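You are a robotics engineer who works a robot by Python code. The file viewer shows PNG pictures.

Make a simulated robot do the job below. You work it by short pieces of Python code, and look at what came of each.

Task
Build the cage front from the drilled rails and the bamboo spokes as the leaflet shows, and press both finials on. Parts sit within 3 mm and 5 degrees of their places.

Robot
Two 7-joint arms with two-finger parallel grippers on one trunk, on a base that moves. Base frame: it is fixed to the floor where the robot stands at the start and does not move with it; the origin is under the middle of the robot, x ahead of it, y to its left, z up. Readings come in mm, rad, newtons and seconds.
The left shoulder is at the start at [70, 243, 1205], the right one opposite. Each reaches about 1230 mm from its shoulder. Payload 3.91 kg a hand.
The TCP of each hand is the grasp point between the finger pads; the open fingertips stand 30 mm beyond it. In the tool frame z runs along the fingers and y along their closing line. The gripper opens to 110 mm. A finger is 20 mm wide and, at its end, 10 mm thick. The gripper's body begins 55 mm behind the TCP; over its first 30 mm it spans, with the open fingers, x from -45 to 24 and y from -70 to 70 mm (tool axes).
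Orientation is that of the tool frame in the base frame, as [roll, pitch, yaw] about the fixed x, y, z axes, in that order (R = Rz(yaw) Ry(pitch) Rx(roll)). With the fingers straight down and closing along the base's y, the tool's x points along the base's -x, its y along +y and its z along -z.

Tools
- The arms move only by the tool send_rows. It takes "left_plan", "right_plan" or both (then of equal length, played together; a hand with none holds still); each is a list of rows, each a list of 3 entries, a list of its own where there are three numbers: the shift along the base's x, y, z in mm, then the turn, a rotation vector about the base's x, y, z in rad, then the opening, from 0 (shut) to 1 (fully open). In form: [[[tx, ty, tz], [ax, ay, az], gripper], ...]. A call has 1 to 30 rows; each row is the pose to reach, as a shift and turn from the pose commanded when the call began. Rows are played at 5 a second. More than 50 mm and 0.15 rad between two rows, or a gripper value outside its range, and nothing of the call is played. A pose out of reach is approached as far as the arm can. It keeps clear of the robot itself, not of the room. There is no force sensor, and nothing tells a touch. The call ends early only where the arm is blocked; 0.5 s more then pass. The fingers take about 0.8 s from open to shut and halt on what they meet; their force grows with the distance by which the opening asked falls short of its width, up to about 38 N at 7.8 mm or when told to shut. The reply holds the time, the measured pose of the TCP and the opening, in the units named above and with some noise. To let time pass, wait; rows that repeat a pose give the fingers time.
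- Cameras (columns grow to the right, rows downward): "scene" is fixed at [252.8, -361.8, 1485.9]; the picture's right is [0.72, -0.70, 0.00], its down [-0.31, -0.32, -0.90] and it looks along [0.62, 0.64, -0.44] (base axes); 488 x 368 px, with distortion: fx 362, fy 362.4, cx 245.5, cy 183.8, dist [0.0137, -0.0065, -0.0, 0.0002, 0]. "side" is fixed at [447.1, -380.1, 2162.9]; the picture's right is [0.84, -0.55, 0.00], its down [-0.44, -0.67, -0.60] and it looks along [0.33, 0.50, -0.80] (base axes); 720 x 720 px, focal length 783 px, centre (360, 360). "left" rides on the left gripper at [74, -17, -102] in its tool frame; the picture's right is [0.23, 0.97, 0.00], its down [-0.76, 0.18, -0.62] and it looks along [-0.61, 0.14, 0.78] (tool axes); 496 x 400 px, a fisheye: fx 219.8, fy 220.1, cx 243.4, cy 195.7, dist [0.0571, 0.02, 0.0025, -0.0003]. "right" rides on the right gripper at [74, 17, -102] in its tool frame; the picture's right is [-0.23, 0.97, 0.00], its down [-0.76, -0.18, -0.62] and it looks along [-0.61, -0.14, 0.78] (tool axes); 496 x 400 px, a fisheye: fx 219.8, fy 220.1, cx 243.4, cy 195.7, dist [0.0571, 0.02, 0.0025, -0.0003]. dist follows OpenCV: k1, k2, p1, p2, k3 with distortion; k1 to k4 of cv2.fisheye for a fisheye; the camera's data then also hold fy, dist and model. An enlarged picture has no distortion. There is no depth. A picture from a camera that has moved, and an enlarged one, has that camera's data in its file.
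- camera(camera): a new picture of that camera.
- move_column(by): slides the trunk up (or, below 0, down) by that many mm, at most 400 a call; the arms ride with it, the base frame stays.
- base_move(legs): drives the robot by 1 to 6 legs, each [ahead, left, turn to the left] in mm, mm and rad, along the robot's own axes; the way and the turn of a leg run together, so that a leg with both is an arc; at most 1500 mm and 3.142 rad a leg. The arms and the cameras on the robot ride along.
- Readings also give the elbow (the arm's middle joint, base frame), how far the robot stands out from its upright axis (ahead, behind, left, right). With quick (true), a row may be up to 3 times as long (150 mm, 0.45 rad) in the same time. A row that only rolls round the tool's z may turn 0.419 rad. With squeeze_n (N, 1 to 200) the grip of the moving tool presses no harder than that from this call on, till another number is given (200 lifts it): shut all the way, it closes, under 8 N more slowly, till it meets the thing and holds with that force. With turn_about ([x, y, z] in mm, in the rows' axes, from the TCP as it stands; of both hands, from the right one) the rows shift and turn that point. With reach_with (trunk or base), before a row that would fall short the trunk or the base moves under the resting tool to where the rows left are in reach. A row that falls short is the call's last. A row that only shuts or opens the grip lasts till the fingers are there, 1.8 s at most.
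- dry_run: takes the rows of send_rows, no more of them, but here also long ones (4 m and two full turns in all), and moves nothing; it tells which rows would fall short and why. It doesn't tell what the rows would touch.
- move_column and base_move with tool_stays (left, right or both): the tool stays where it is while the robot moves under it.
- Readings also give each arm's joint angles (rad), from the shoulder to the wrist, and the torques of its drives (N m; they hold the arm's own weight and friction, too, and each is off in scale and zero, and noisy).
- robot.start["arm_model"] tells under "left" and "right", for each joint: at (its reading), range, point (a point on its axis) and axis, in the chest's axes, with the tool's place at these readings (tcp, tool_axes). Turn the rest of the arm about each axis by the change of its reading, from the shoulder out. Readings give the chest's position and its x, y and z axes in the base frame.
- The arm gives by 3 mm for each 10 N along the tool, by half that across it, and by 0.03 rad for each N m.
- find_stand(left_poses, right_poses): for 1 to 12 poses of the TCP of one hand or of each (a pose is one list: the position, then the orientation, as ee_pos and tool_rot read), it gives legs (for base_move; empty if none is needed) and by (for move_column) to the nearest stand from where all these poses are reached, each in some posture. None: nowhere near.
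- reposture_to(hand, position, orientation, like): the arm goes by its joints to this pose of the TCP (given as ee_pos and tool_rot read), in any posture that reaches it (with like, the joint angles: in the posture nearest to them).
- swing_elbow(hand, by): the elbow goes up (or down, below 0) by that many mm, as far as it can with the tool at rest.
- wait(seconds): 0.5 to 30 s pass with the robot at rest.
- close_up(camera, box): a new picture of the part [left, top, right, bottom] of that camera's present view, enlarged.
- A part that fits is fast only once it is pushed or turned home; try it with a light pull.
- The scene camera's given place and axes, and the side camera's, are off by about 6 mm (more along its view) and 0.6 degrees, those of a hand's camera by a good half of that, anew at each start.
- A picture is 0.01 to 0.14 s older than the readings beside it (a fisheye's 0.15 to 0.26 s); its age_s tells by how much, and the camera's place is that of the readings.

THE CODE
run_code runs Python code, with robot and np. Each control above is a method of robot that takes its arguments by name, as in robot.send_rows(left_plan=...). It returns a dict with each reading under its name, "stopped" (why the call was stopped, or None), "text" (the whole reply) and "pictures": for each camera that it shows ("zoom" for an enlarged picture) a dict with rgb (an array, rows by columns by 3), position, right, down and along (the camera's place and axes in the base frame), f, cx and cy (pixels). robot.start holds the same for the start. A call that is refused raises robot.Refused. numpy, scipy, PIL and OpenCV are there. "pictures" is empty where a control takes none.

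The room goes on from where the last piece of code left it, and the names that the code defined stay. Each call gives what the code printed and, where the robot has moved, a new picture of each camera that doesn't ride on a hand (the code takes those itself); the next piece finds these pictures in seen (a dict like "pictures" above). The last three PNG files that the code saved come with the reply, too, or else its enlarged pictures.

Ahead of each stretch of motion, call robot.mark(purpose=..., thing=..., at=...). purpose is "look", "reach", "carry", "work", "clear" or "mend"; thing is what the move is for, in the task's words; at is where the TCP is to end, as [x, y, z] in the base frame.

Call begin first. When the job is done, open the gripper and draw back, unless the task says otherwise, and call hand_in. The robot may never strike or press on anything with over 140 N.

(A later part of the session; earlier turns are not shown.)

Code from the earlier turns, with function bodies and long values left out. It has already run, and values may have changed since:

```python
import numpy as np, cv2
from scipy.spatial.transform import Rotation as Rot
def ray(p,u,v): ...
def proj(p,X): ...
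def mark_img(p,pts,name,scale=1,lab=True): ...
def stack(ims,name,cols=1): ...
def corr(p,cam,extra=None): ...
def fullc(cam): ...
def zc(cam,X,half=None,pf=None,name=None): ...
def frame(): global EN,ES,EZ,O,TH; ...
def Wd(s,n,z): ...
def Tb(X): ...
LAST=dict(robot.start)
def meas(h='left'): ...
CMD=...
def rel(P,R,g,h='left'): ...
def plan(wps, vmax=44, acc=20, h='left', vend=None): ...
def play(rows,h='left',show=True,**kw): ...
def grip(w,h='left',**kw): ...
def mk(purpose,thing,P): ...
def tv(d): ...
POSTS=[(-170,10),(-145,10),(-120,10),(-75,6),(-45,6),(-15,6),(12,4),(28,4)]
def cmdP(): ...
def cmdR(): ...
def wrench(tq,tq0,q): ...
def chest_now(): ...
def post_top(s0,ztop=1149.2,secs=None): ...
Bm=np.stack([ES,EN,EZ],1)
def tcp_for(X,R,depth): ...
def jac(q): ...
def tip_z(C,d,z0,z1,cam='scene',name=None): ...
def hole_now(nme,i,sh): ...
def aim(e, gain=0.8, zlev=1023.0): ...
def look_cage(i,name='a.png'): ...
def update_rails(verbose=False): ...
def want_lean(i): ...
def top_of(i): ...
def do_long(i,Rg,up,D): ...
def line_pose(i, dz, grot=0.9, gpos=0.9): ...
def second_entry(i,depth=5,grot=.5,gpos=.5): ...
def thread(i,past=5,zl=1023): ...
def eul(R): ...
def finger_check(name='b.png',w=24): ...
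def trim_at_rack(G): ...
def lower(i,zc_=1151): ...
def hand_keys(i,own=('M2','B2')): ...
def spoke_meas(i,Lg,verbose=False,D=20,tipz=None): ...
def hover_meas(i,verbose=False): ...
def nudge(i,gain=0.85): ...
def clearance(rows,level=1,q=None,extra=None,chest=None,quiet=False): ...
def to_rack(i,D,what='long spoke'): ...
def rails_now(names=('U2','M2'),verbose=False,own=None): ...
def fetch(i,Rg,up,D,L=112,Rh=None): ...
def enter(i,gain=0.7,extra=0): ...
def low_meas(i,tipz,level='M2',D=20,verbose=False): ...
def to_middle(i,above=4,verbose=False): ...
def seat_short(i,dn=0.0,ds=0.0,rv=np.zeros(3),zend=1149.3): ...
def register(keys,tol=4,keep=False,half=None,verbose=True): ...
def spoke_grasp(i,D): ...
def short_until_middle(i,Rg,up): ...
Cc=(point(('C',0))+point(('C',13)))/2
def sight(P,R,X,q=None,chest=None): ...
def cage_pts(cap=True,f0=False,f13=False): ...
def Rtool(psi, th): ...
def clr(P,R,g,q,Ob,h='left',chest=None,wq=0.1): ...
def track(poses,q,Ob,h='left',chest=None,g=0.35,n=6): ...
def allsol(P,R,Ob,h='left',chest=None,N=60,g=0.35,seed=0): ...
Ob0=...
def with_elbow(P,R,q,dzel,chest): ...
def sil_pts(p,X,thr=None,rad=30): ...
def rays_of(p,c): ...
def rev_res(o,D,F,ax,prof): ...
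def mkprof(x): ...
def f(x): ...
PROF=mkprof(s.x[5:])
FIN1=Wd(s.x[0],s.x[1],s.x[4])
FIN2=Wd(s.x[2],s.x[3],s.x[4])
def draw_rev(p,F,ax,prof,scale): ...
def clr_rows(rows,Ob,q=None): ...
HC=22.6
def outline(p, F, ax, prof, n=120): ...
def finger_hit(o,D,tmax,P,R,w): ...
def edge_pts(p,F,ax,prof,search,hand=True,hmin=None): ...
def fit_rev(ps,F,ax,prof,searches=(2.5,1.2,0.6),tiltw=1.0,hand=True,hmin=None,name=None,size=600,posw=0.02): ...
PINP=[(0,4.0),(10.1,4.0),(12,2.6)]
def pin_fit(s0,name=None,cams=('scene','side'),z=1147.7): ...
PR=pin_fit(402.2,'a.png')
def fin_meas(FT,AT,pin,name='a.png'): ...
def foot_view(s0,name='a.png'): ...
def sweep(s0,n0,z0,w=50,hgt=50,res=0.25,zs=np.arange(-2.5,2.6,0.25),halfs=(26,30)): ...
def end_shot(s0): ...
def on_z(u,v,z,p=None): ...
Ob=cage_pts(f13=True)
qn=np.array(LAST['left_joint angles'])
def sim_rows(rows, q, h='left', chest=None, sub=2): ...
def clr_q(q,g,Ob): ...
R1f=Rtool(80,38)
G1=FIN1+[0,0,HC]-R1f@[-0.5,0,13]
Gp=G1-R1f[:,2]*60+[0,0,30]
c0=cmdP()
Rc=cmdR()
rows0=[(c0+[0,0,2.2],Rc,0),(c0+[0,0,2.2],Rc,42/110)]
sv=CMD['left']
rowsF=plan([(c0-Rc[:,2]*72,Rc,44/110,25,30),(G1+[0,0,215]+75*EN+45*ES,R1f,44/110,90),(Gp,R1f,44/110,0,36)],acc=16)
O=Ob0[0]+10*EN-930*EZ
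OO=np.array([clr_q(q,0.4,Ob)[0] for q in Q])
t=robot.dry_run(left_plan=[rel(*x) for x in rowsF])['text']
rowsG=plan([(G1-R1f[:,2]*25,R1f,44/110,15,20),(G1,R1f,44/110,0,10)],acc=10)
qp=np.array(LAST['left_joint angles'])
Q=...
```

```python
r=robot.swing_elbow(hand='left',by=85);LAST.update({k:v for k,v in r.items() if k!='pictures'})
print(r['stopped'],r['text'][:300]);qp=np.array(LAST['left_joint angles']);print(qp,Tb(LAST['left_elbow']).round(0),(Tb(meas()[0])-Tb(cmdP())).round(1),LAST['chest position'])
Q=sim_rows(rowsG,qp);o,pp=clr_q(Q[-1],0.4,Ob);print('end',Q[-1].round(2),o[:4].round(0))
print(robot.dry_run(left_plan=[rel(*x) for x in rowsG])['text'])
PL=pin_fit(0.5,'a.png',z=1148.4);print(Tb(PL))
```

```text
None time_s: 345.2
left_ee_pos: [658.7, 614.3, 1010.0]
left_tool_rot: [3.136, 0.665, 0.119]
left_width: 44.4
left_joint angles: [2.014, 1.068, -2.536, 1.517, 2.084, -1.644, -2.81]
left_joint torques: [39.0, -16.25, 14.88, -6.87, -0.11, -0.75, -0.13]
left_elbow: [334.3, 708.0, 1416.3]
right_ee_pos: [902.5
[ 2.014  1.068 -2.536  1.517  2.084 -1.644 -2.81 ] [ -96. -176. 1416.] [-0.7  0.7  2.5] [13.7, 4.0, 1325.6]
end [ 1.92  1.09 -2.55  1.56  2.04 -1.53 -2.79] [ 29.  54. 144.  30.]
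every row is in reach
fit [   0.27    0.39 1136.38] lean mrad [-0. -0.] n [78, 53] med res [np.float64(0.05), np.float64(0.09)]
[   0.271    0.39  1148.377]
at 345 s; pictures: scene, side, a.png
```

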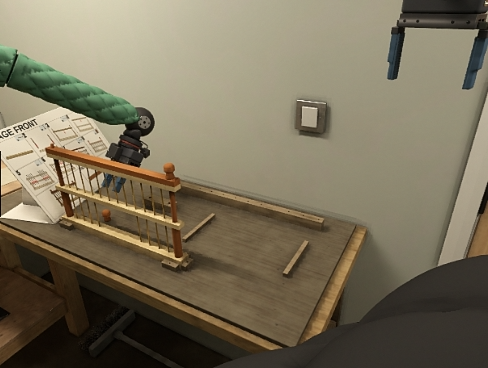

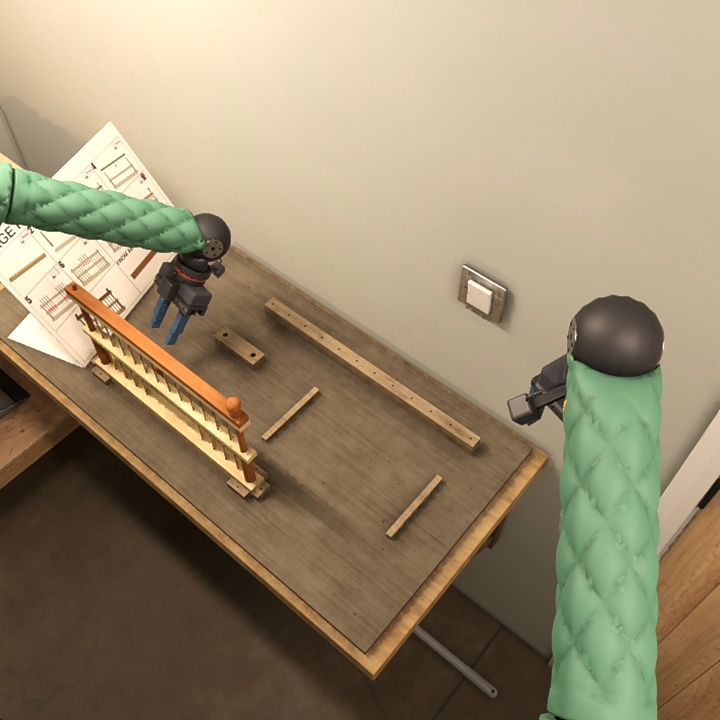

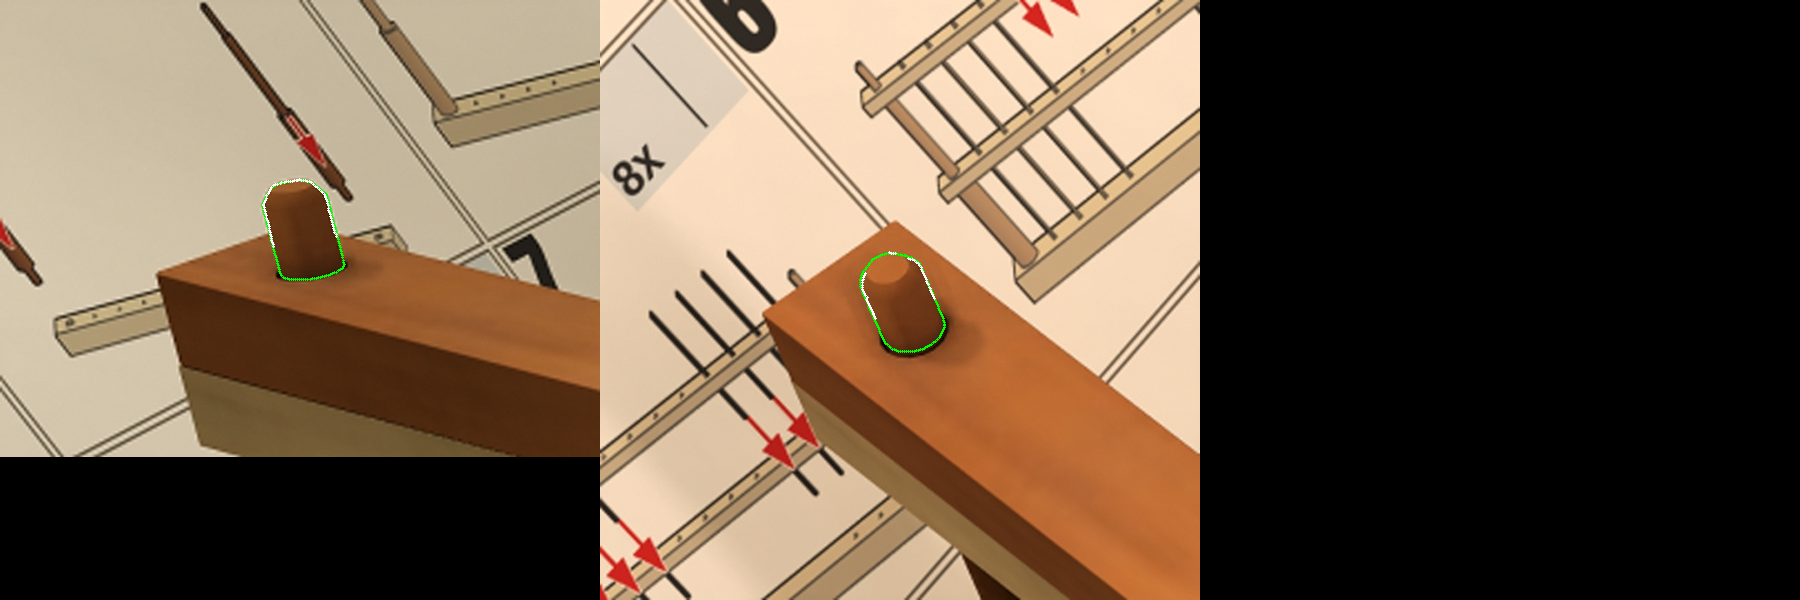

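```python
b1=np.array([0,0,-1.2])+0.8*ES
rowsG=plan([(G1+b1-R1f[:,2]*25,R1f,44/110,15,20),(G1+b1,R1f,44/110,0,8)],acc=8)
mk('reach','finial',G1);play(rowsG)
P,R=meas();print('pad centre - head centre',((P+R@[-0.5,0,13]-FIN1-[0,0,HC])@Bm).round(1),'elbow',Tb(LAST['left_elbow']).round(0),clr_q(np.array(LAST['left_joint angles']),0.4,Ob)[0][:4].round(0))
ims=[];w=LAST['left_width']
for cam,h in (('scene',18),('left',70)):
    p=zc(cam,FIN1+[0,0,20],h)
    pts=[P+R@[x+0.5,sg*w/2,z] for sg in(-1,1) for x,z in((-10,25),(10,25))]
    ims.append(mark_img(p,[proj(p,X) for X in pts],None,640/p['rgb'].shape[1],False))
p=zc('scene',Wd(0,10,1160),45);ims.append(mark_img(p,[],None,640/p['rgb'].shape[1],False))
stack(ims,'a.png',3)
```

```text
t 347.5 rows 9 tcp [ 82.   70.6 930.1] err [-0.7 -0.1  1. ] rot mrad [-2. -2.  3.] w 44.4 q [ 1.67  1.19 -2.16  1.56  1.9  -1.67 -2.74] chest 1320.6
pad centre - head centre [ 0.2 -0.1 -0.1] elbow [-131. -202. 1324.] [  1.  58. 149.  35.]
at 348 s; pictures: scene, side, a.png
```

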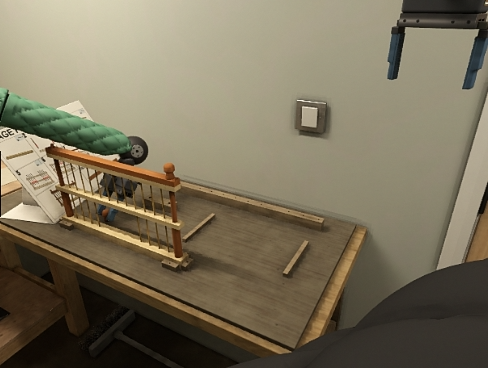

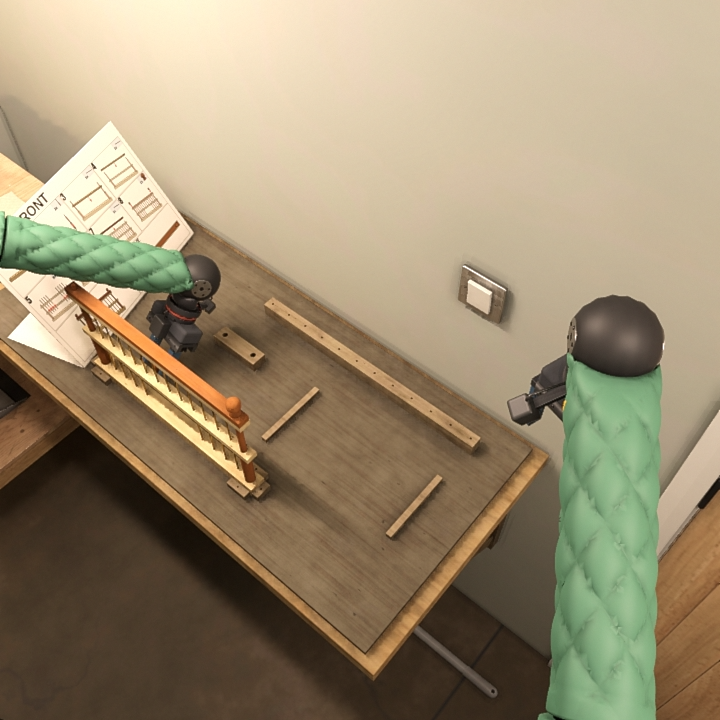

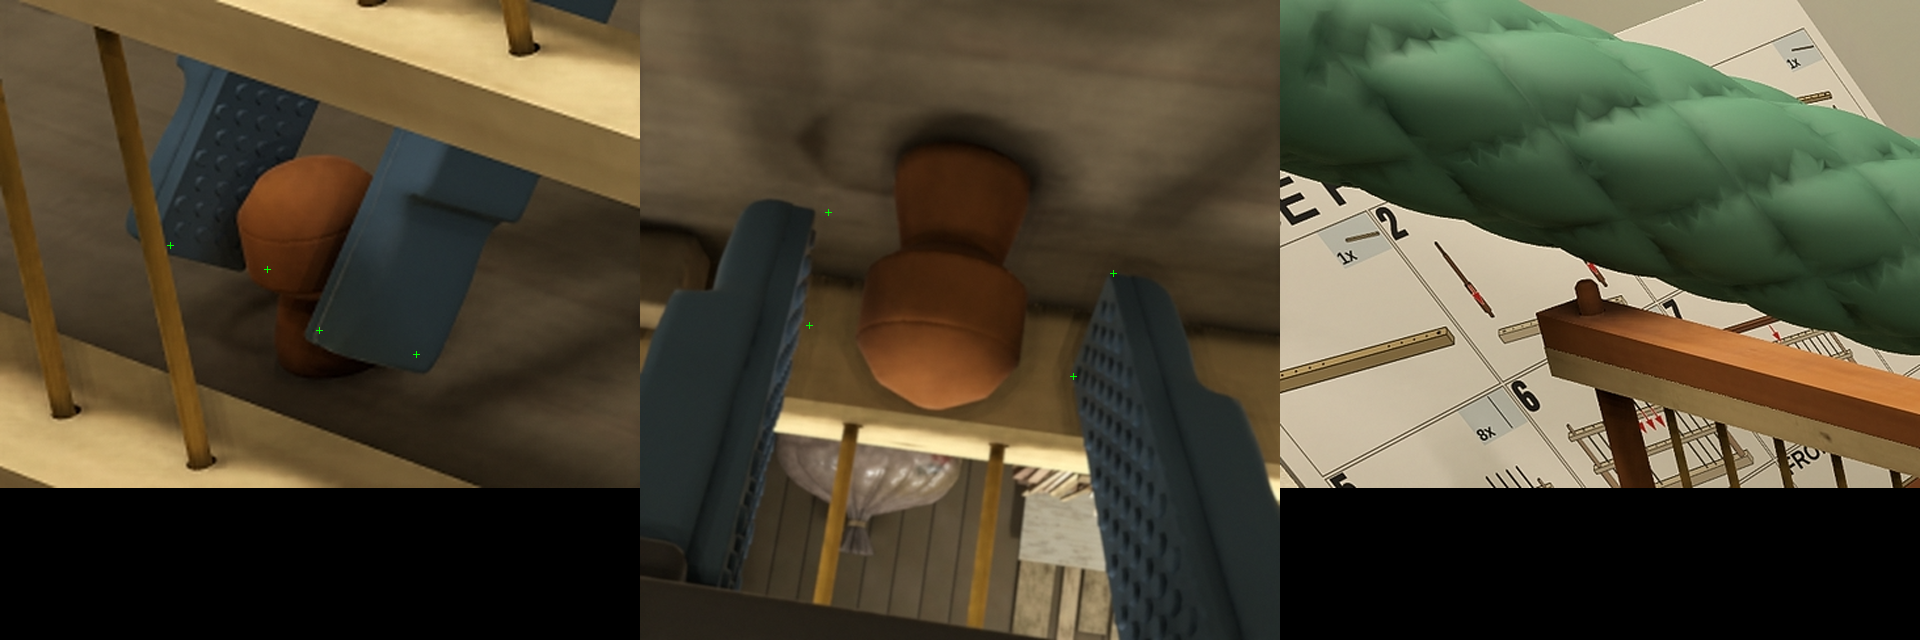

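```python
X=Wd(0.27,0.39,1136.4);ps=[zc('scene',X+[0,0,6],14)];fit_rev(ps,X,EZ,PINP,searches=(1.8,1,0.5),tiltw=300,hand=False,hmin=4,posw=0.3)
r=grip(0)
print(Tb(LAST['left_elbow']).round(0),clr_q(np.array(LAST['left_joint angles']),0.25,Ob)[0][:4].round(0))
psF=[zc(cam,FIN1+[0,0,18],h) for cam,h in (('scene',18),('left',45))]
P,R=meas()
Fh,ah=fit_rev(psF[1:],FIN1+[0,0,0.3]+2.5*EN-[0,0,2],EZ,PROF,searches=(3.5,2,1,0.6),name='b.png')
Ff,af=fit_rev(psF[:1],FIN1,EZ,PROF,name='a.png',tiltw=20,posw=0.3)
print('in tool: fixed',((Ff-P)@R).round(2),(af@R).round(3),'hand',((Fh-P)@R).round(2),(ah@R).round(3))
```

```text
fit [   0.2     0.41 1136.24] lean mrad [-0. -0.] n [77] med res [np.float64(0.07)]
t 348.1 rows 1 tcp [ 82.6  70.7 929.7] err [-0.1  0.1  0.6] rot mrad [-5. -5.  3.] w 22.4 q [ 1.67  1.19 -2.16  1.56  1.9  -1.67 -2.74] chest 1320.6
[-131. -202. 1324.] [  1.  59. 149.  37.]
fit [ 81.77  66.83 897.45] lean mrad [-1. 10.] n [87] med res [np.float64(0.1)]
fit [ 93.07  53.21 905.79] lean mrad [ 7. -6.] n [79] med res [np.float64(0.05)]
in tool: fixed [ 2.7  13.14 28.41] [-0.622  0.013 -0.783] hand [16.84 -0.36 27.79] [-0.611  0.003 -0.792]
at 348 s; pictures: scene, side, b.png, a.png
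```

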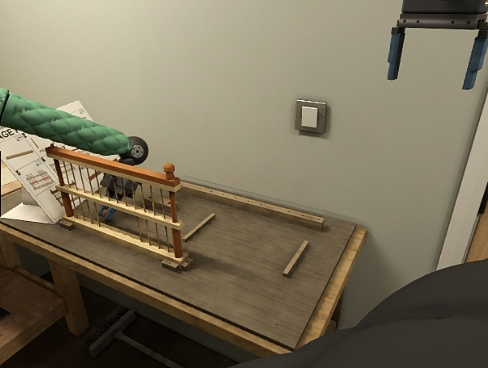

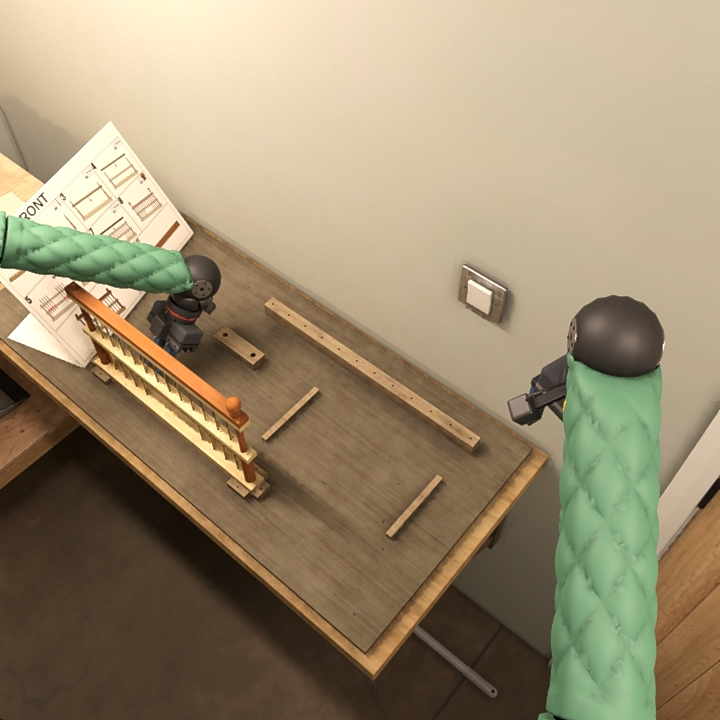

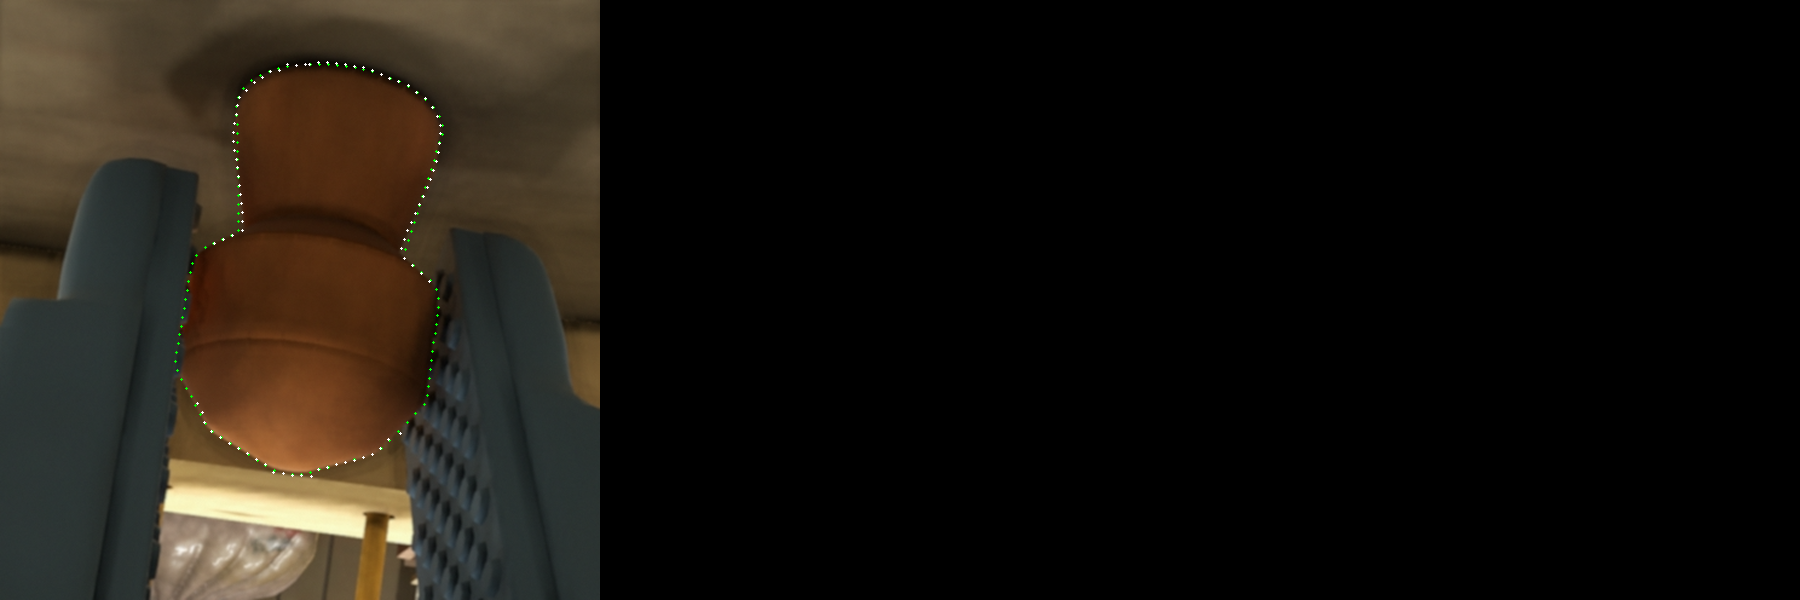

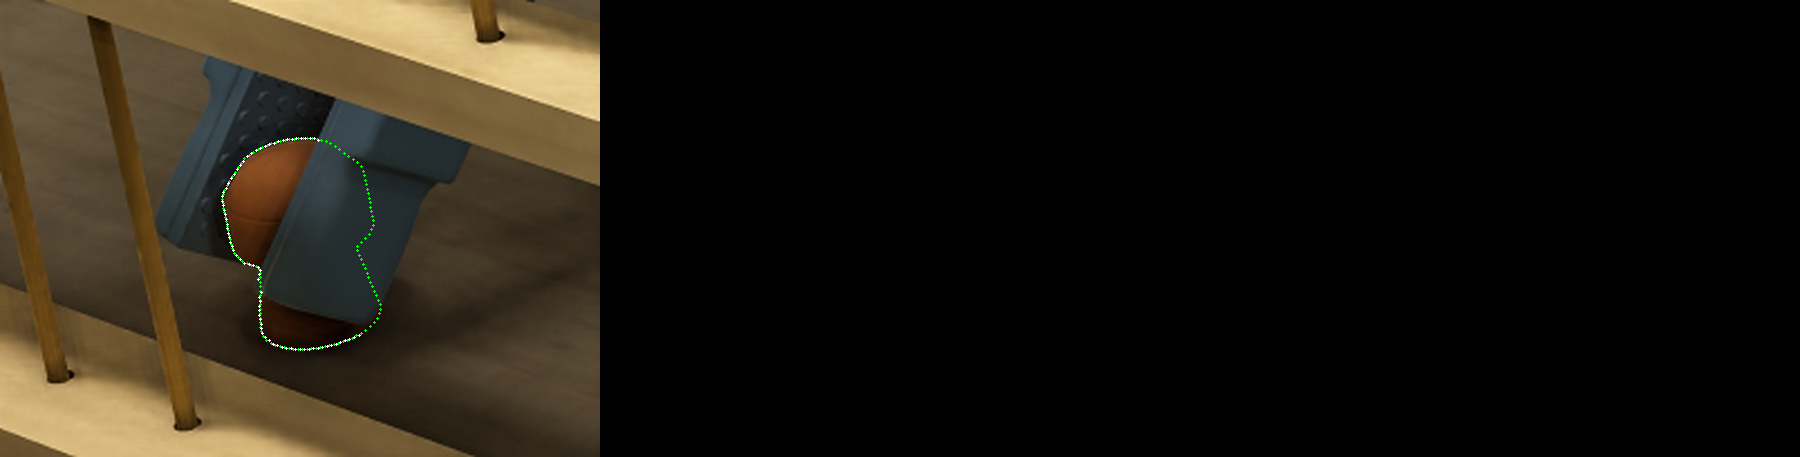

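```python
FT1=np.array([13.2,0.5,28.8]);AT1=ah@R;print(((FIN1-P)@R).round(2))
Rp=Rot.from_rotvec(0.6*np.cross(cmdR()@AT1,EZ)).as_matrix()@cmdR();Rp=cmdR()
Ph=PL+[0,0,5.5]-Rp@FT1+[0,0,-0.3]+0.5*ES
c0=cmdP();qn=np.array(LAST['left_joint angles'])
rows=plan([(c0+[0,0,35]+3*EN,Rp,0,12,18),(Wd(62,74,1232),Rp,0,45),(Ph+[0,0,42],Rp,0,24),(Ph,Rp,0,0,9)],vmax=40,acc=13)
Q=sim_rows(rows,qn);OO=np.array([clr_q(q,0.22,Ob)[0] for q in Q])
print(np.c_[np.array([Tb(r[0]+r[1]@FT1) for r in rows]).round(0),OO[:,:4].round(0),np.array(Q).round(2)])
print(robot.dry_run(left_plan=[rel(*x) for x in rows])['text'])
print(sight(Ph,Rp,Wd(0,0,1150),Q[-1]))
```

```text
[13.04 -0.89 30.42]
[[  82.     64.    907.      4.     54.    143.     32.      1.68    1.2    -2.16    1.58    1.9    -1.69   -2.72]
 [  82.     66.    924.     12.     55.    141.     38.      1.71    1.21   -2.15    1.58    1.9    -1.72   -2.72]
 [  81.     66.    942.     22.     60.    141.     47.      1.73    1.22   -2.14    1.6     1.91   -1.75   -2.71]
 [  79.     66.    971.     37.     68.    142.     43.      1.77    1.24   -2.13    1.61    1.91   -1.79   -2.7 ]
 [  76.     66.   1008.     59.     56.    145.     34.      1.82    1.26   -2.12    1.63    1.92   -1.85   -2.69]
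 [  73.     66.   1046.     82.     58.    141.     46.      1.86    1.28   -2.1     1.64    1.93   -1.92   -2.67]
 [  70.     67.   1084.    107.     71.    142.     37.      1.91    1.29   -2.08    1.65    1.95   -1.98   -2.66]
 [  67.     67.   1122.    144.     95.    152.     35.      2.13    1.26   -2.29    1.65    2.01   -1.98   -2.67]
 [  64.     67.   1160.    181.    125.    169.     54.      2.32    1.22   -2.47    1.65    2.07   -1.98   -2.7 ]
 [  52.     56.   1192.    201.    139.    179.     68.      2.42    1.2    -2.57    1.66    2.1    -1.98   -2.71]
 [  31.     33.   1198.    188.    125.    164.     53.      2.43    1.24   -2.57    1.69    2.08   -1.98   -2.69]
 [  15.     16.   1197.    176.    111.    150.     40.      2.43    1.27   -2.57    1.71    2.05   -1.98   -2.69]
 [   6.      6.   1192.    165.    100.    140.     29.      2.43    1.29   -2.57    1.72    2.03   -1.98   -2.69]
 [   2.      2.   1185.    158.     93.    133.     22.      2.43    1.31   -2.57    1.73    2.02   -1.98   -2.69]
 [   1.      1.   1177.    152.     86.    127.     15.      2.42    1.32   -2.57    1.73    2.01   -1.98   -2.69]
 [   1.      0.   1168.    146.     80.    122.      9.      2.42    1.33   -2.57    1.73    2.     -1.98   -2.69]
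 [   1.      0.   1159.    141.     75.    117.      4.      2.42    1.34   -2.57    1.74    1.99   -1.98   -2.7 ]
 [   1.      0.   1154.    137.     71.    114.      0.      2.41    1.35   -2.57    1.74    1.98   -1.98   -2.7 ]]
left hand would fall short: row 11, 12, 13, 14, 15, 16, 17, 18 (row 11: joint 3, 6 at its end (1 is at the shoulder); short by 16.0 mm and 0.0 rad; another posture of the arm reaches the last pose; with reach_with the robot looks for a place from which the rows are in reach)
{'scene': array([157., 261.,  80., 116.]), 'side': array([129., 250.,  37., 106.])}
at 348 s; pictures: scene, side
```

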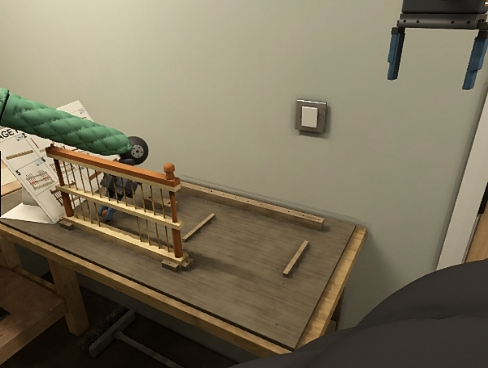

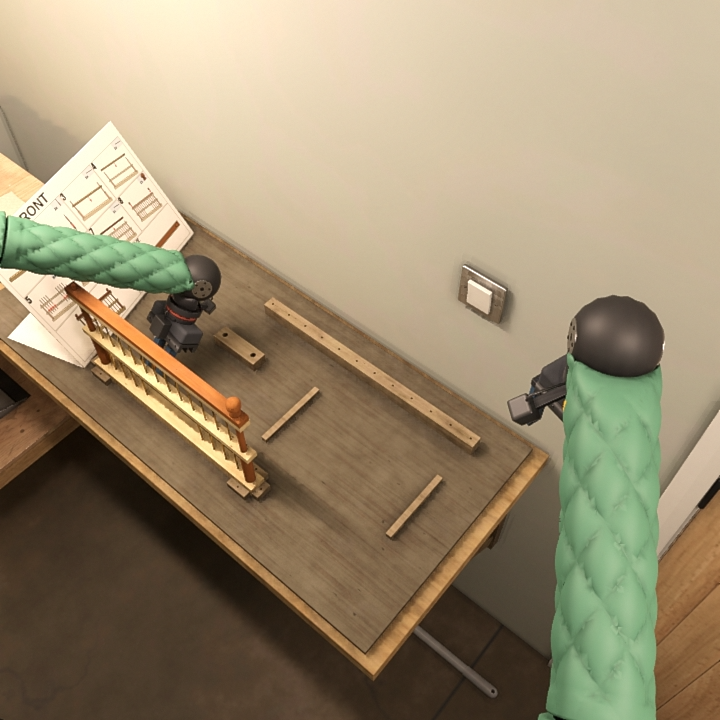

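```python
pS=corr(fullc('scene'),'scene');pD=corr(fullc('side'),'side')
def rayd(p,u,v):
    # invert proj by iteration
    uu,vv=u,v
    for k in range(5):
        o,d=ray(p,uu,vv);a,b=proj(p,o+d*1000);uu+=u-a;vv+=v-b
    return ray(p,uu,vv)
def tri2(r1,r2):
    A_=sum(np.eye(3)-np.outer(d,d) for o,d in (r1,r2));b=sum((np.eye(3)-np.outer(d,d))@o for o,d in (r1,r2));return np.linalg.solve(A_,b)
LT=tri2(rayd(pS,78,102),rayd(pD,110,122));print('leaflet top far corner',Tb(LT).round(0))
LB0,LB1=Wd(-41,-33,897),Wd(-161,365,897)
leaf=np.array([LB0+(LB1-LB0)*a+(LT-LB1)*b for a in np.linspace(0,1,28) for b in np.linspace(0,1,22)])
Ob2=np.vstack([Ob,leaf])
for dpsi in (35,50,65):
    Rp=Rot.from_rotvec(EZ*np.radians(dpsi)).as_matrix()@cmdR();Rm=Rot.from_rotvec(EZ*np.radians(dpsi*0.75)).as_matrix()@cmdR()
    Ph=PL+[0,0,5.5]-Rp@FT1+[0,0,-0.3]
    rows=plan([(c0+[0,0,45]+6*EN,cmdR(),0,12,18),(Wd(62,84,1228),Rm,0,45),(Ph+[0,0,42],Rp,0,24),(Ph,Rp,0,0,9)],vmax=40,acc=13)
    Q=sim_rows(rows,qn);OO=np.array([clr_q(q,0.22,Ob2)[0] for q in Q])
    print(dpsi,len(rows),'min clr',OO[2:-5,:4].min(0).round(0),OO[-1,:4].round(0),'min q6',min(q[5] for q in Q).round(2),Q[-1].round(2),sight(Ph,Rp,Wd(0,0,1150),Q[-1]))
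    print(robot.dry_run(left_plan=[rel(*x) for x in rows])['text'])
```

```text
leaflet top far corner [-298.  327. 1155.]
35 18 min clr [ 23.  63. 142.  40.] [130.  80. 112.   5.] min q6 -1.98 [ 2.6   1.55 -2.58  1.71  2.14 -1.98 -2.14] {'scene': array([168., 280.,  85., 120.]), 'side': array([158., 277.,  68., 115.])}
every row is in reach
50 18 min clr [ 23.  63. 124.  40.] [121.  81.  97.   7.] min q6 -1.96 [ 2.06  1.62 -2.    1.72  2.18 -1.9  -1.91] {'scene': array([175., 298.,  85., 120.]), 'side': array([167., 296.,  74., 116.])}
every row is in reach
65 19 min clr [ 23.  63. 102.  38.] [117.  81.  75.   7.] min q6 -1.87 [ 2.06  1.68 -1.98  1.75  2.2  -1.79 -1.7 ] {'scene': array([181., 318.,  86., 121.]), 'side': array([174., 317.,  76., 117.])}
every row is in reach
at 348 s; pictures: scene, side
```

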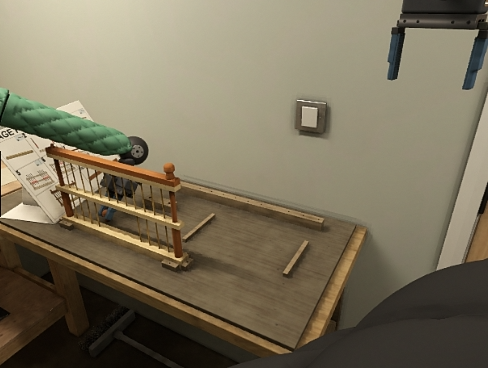

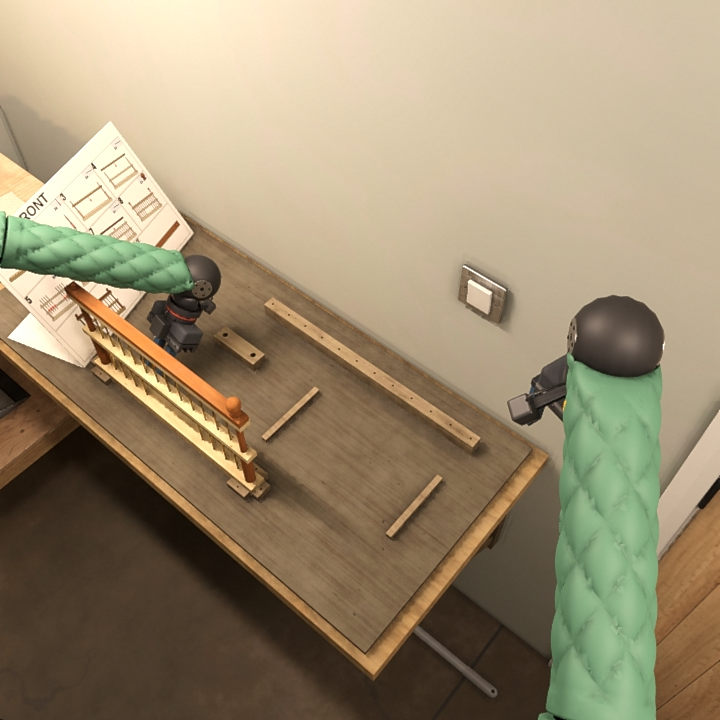

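```python
FT1=np.array([13.1,0,29.5])
Ph=PL+[0,0,6]-Rp@FT1
rows=plan([(c0+[0,0,45]+6*EN,cmdR(),0,12,18),(Wd(62,84,1228),Rm,0,45),(Ph+[0,0,42],Rp,0,24),(Ph,Rp,0,0,9)],vmax=40,acc=13)
print(np.array([Tb(r[0]+r[1]@FT1) for r in rows]).round(0).tolist())
t=robot.dry_run(left_plan=[rel(*x) for x in rows])['text'];assert 'every row' in t
mk('carry','finial',Ph+[0,0,-18]);play(rows)
F,a,e=fin_meas(FT1,AT1,PL)
T_,d=post_top(0.5,1148.4,secs=POSTS[:6]);print('post',Tb(T_).round(2),tv(d).round(1))
```

```text
[[81.0, 64.0, 907.0], [81.0, 66.0, 924.0], [81.0, 69.0, 942.0], [80.0, 69.0, 963.0], [78.0, 70.0, 996.0], [76.0, 71.0, 1032.0], [74.0, 73.0, 1068.0], [72.0, 74.0, 1103.0], [70.0, 75.0, 1139.0], [66.0, 75.0, 1172.0], [53.0, 61.0, 1193.0], [32.0, 37.0, 1197.0], [16.0, 18.0, 1196.0], [6.0, 7.0, 1193.0], [2.0, 3.0, 1186.0], [1.0, 1.0, 1178.0], [0.0, 0.0, 1169.0], [0.0, 0.0, 1160.0], [0.0, 0.0, 1154.0]]
t 352.5 rows 19 tcp [  -7.     5.9 1184.2] err [-0.9  1.1 -1.5] rot mrad [-3. -1.  0.] w 22.4 q [ 1.97  1.66 -1.89  1.74  2.2  -1.77 -1.71] chest 1320.4
fit [   1.36   -1.12 1152.45] lean mrad [5. 3.] n [97, 76] med res [np.float64(0.09), np.float64(0.04)]
foot - pin top [ 1.09 -1.51  4.07] in tool [11.03 -0.91 31.72] [-0.62   0.004 -0.785]
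post [   0.56    0.25 1148.4 ] [ 1.7 -1.2]
at 352 s; pictures: scene, side, a.png
```

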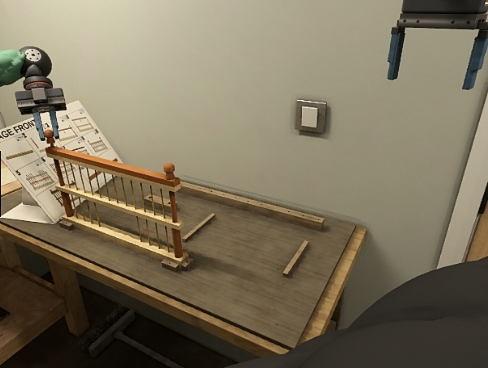

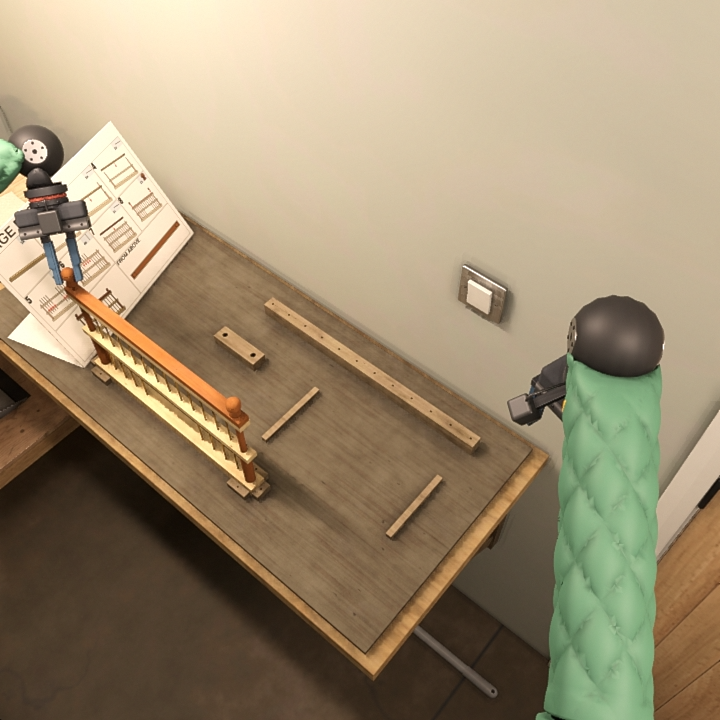

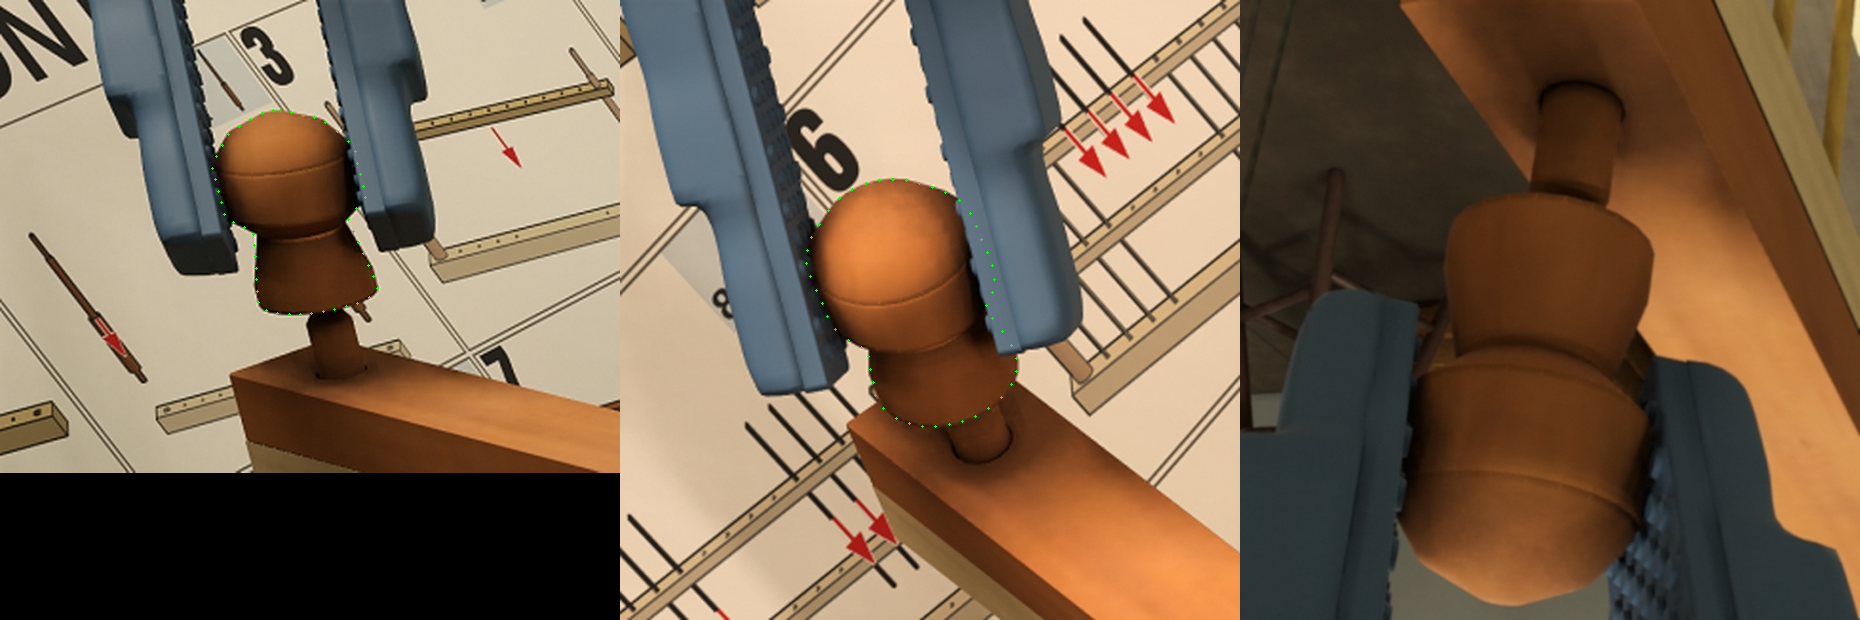

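```python
mk('work','finial',Ph+[0,0,-18])
FT1=(F-meas()[0])@meas()[1];tq0=np.array(LAST['left_joint torques'])
c0=cmdP();R0_=cmdR();dzs=np.cumsum([0.8,1.0,1.3,1.6,1.8,2,2,1.5]);sh=-0.75*ES+1.15*EN
play([(c0+sh*min((k+1)/2,1)+[0,0,-z],R0_,0) for k,z in enumerate(dzs)])
F,a,e=fin_meas(FT1,AT1,PL)
print(wrench(LAST['left_joint torques'],tq0,np.array(LAST['left_joint angles'])))
T_,d=post_top(0.5,1148.4,secs=POSTS[:6]);print('post',Tb(T_).round(2),tv(d).round(1))
```

```text
t 354.3 rows 8 tcp [  -7.3    8.5 1173.4] err [-0.4  2.5 -0.3] rot mrad [-3. -1.  0.] w 22.4 q [ 1.96  1.66 -1.9   1.73  2.2  -1.76 -1.73] chest 1320.4
fit [   0.53    1.2  1141.45] lean mrad [-2. -5.] n [103, 73] med res [np.float64(0.09), np.float64(0.12)]
foot - pin top [ 0.26  0.81 -6.92] in tool [11.4  -1.46 31.68] [-0.619 -0.007 -0.785]
(array([-0.052,  2.291,  0.13 ]), array([-0.449,  0.062, -0.226]))
post [   1.86    0.27 1148.4 ] [13.9 -5.1]
at 354 s; pictures: scene, side, a.png
```

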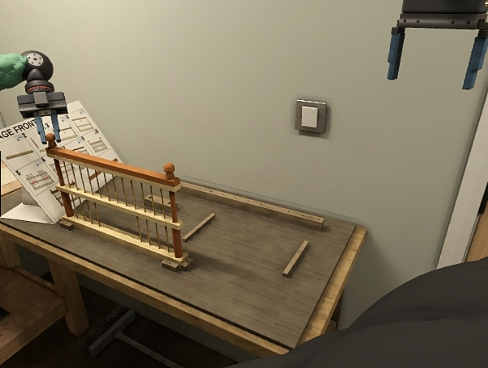

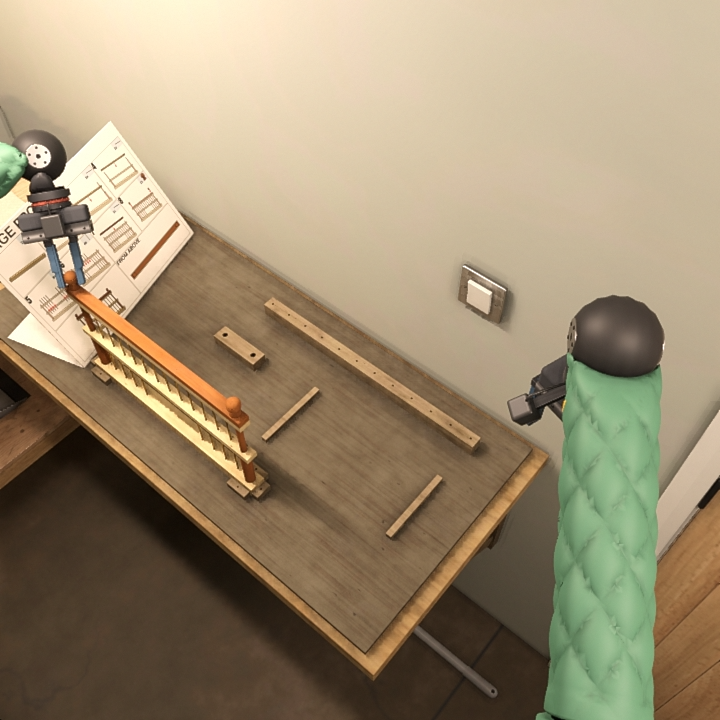

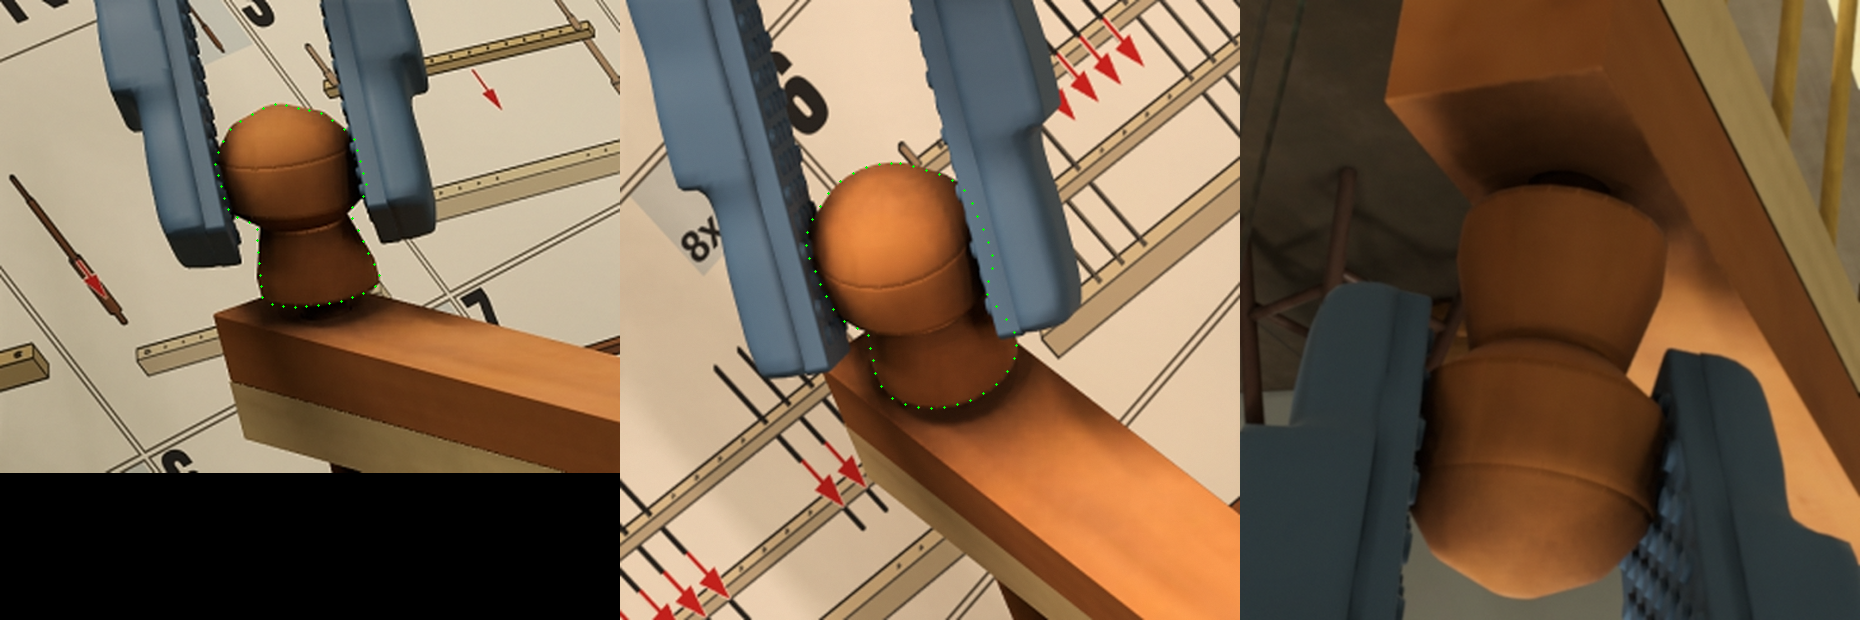

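```python
FT1=(F-meas()[0])@meas()[1];tq0=np.array(LAST['left_joint torques']);errfree=Tb(meas()[0])-Tb(cmdP())
c0=cmdP();R0_=cmdR();dzs=np.cumsum([1.5,1.6,1.6,1.6,1.6,1.6,1.6,1.4]);lat=0.82*ES-0.57*EN
play([(c0-0.5*EN*min((k+1)/2,1)+lat*max(z-4.4,0)*0.27+[0,0,-z],R0_,0) for k,z in enumerate(dzs)])
F,a,e=fin_meas(FT1,AT1,PL)
print(wrench(LAST['left_joint torques'],tq0,np.array(LAST['left_joint angles'])))
T_,d=post_top(0.5,1148.4,secs=POSTS[:6]);print('post',Tb(T_).round(2),tv(d).round(1))
```

```text
t 356.1 rows 8 tcp [  -5.5    6.  1169.1] err [-0.4  1.7  7.9] rot mrad [-1. -4.  2.] w 22.4 q [ 1.94  1.66 -1.9   1.73  2.2  -1.74 -1.74] chest 1320.4
fit [   2.35   -0.1  1137.31] lean mrad [2. 1.] n [94, 78] med res [np.float64(0.08), np.float64(0.07)]
foot - pin top [  2.08  -0.49 -11.07] in tool [11.84 -0.54 31.15] [-0.62   0.004 -0.785]
(array([-0.389,  0.936, 22.972]), array([-0.181,  0.058, -0.169]))
post [   1.42    0.62 1148.4 ] [4.9 0.7]
at 356 s; pictures: scene, side, a.png
```

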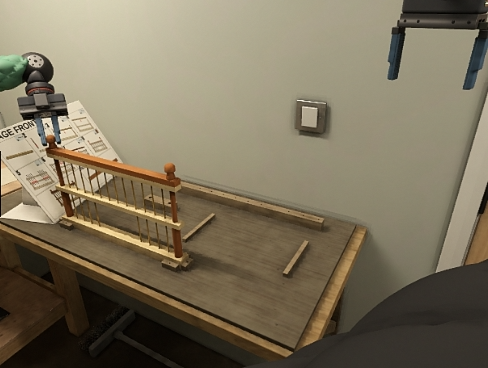

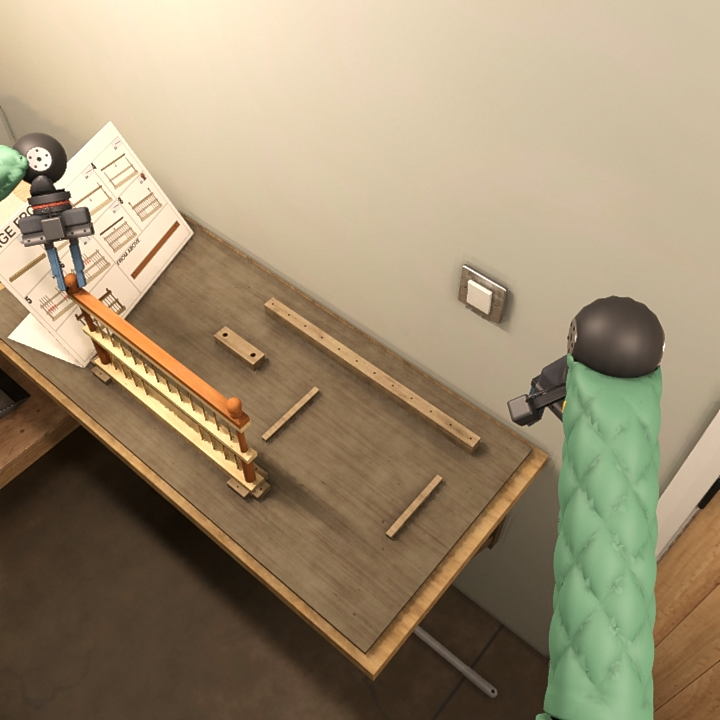

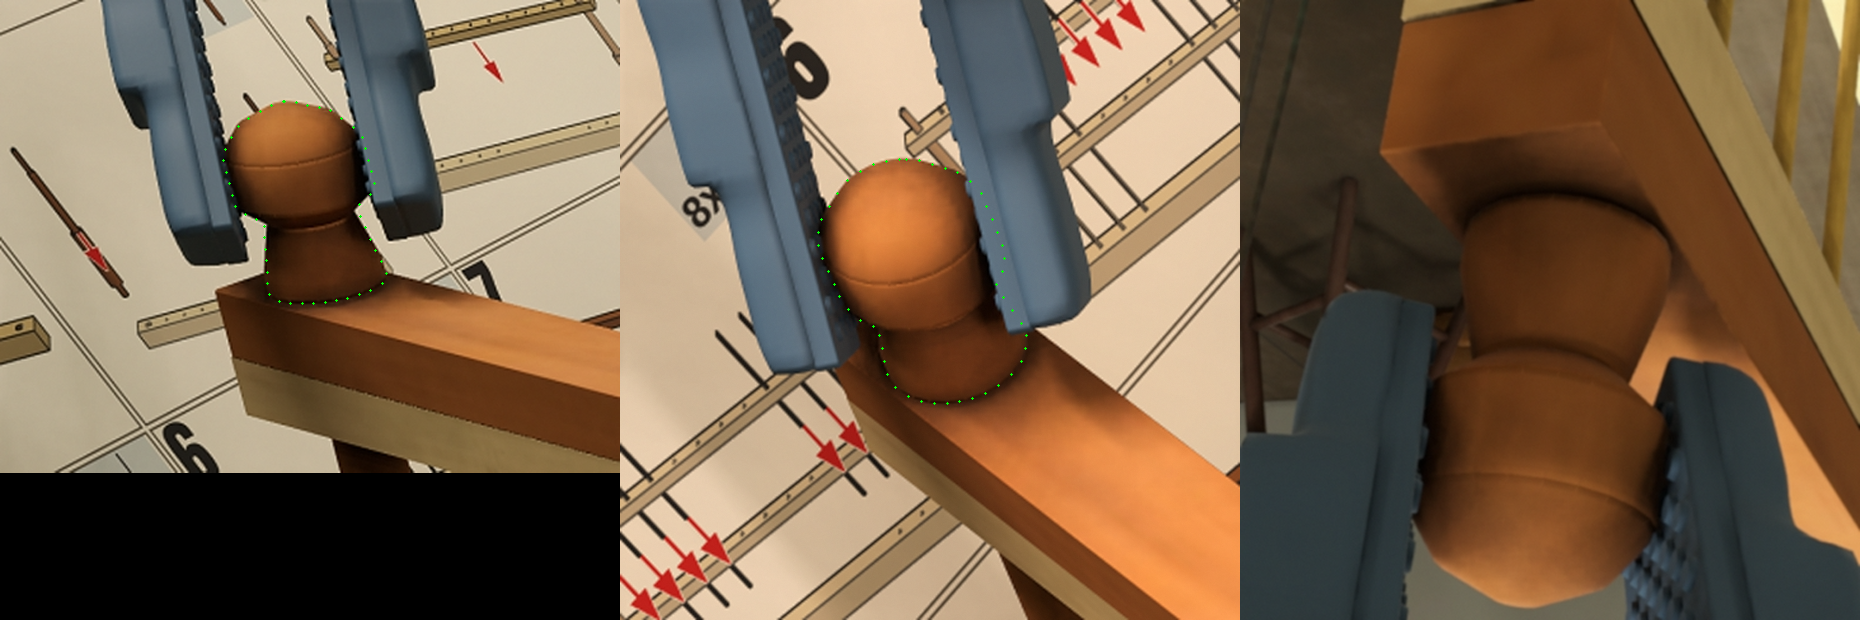

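```python
FT1=(F-meas()[0])@meas()[1]
before=end_shot(5)
c0=cmdP();R0_=cmdR()
play([(c0-0.4*ES+[0,0,-1.2],R0_,0),(c0-0.8*ES+[0,0,-2.2],R0_,0)])
P,R=meas();err=Tb(P)-Tb(cmdP());load=err[2]-errfree[2];print('load mm',load,wrench(LAST['left_joint torques'],tq0,np.array(LAST['left_joint angles']))[0])
F,a,e=fin_meas(FT1,AT1,PL,'b.png');FT1=(F-P)@R
back=Bm@np.array([*((err-errfree)[:2]*0.6-e[:2]*0.7),0]);print('back',back@Bm)
c0=cmdP();zs=np.array([0.3,0.62,0.9])*load;zs=list(zs)+[load+0.8,load+2.2,load+3.0]
play([(c0+back*min(z/load,1)+[0,0,z],R0_,0) for z in zs])
F,a,e=fin_meas(FT1,AT1,PL,'b.png')
print(wrench(LAST['left_joint torques'],tq0,np.array(LAST['left_joint angles'])))
after=end_shot(5)
stack([mark_img(p,[],None,600/p['rgb'].shape[1],False) for p in before+after],'a.png',3)
```

```text
t 356.7 rows 2 tcp [  -6.6    7.1 1167.9] err [-0.7  2.8  8.9] rot mrad [-2. -7. -1.] w 22.5 q [ 1.94  1.66 -1.9   1.73  2.2  -1.74 -1.74] chest 1320.3
load mm 9.200000000000045 [ 1.28   1.317 25.122]
fit [   2.25   -0.07 1137.29] lean mrad [ 3. -1.] n [95, 79] med res [np.float64(0.08), np.float64(0.08)]
foot - pin top [  1.98  -0.46 -11.09] in tool [10.13 -0.82 31.03] [-0.623  0.003 -0.782]
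back [-1.559  0.49   0.   ]
t 358.3 rows 6 tcp [  -8.     6.2 1171.8] err [-0.5  1.5  0.6] rot mrad [-2. -5.  1.] w 22.4 q [ 1.94  1.66 -1.89  1.74  2.2  -1.75 -1.74] chest 1322.2
fit [   0.16   -0.14 1141.17] lean mrad [8. 4.] n [95, 74] med res [np.float64(0.08), np.float64(0.07)]
foot - pin top [-0.11 -0.53 -7.2 ] in tool [10.89 -0.6  30.43] [-0.623  0.009 -0.782]
(array([ 2.014, -0.684, -1.276]), array([ 0.311,  0.174, -0.119]))
at 358 s; pictures: scene, side, b.png, a.png
```

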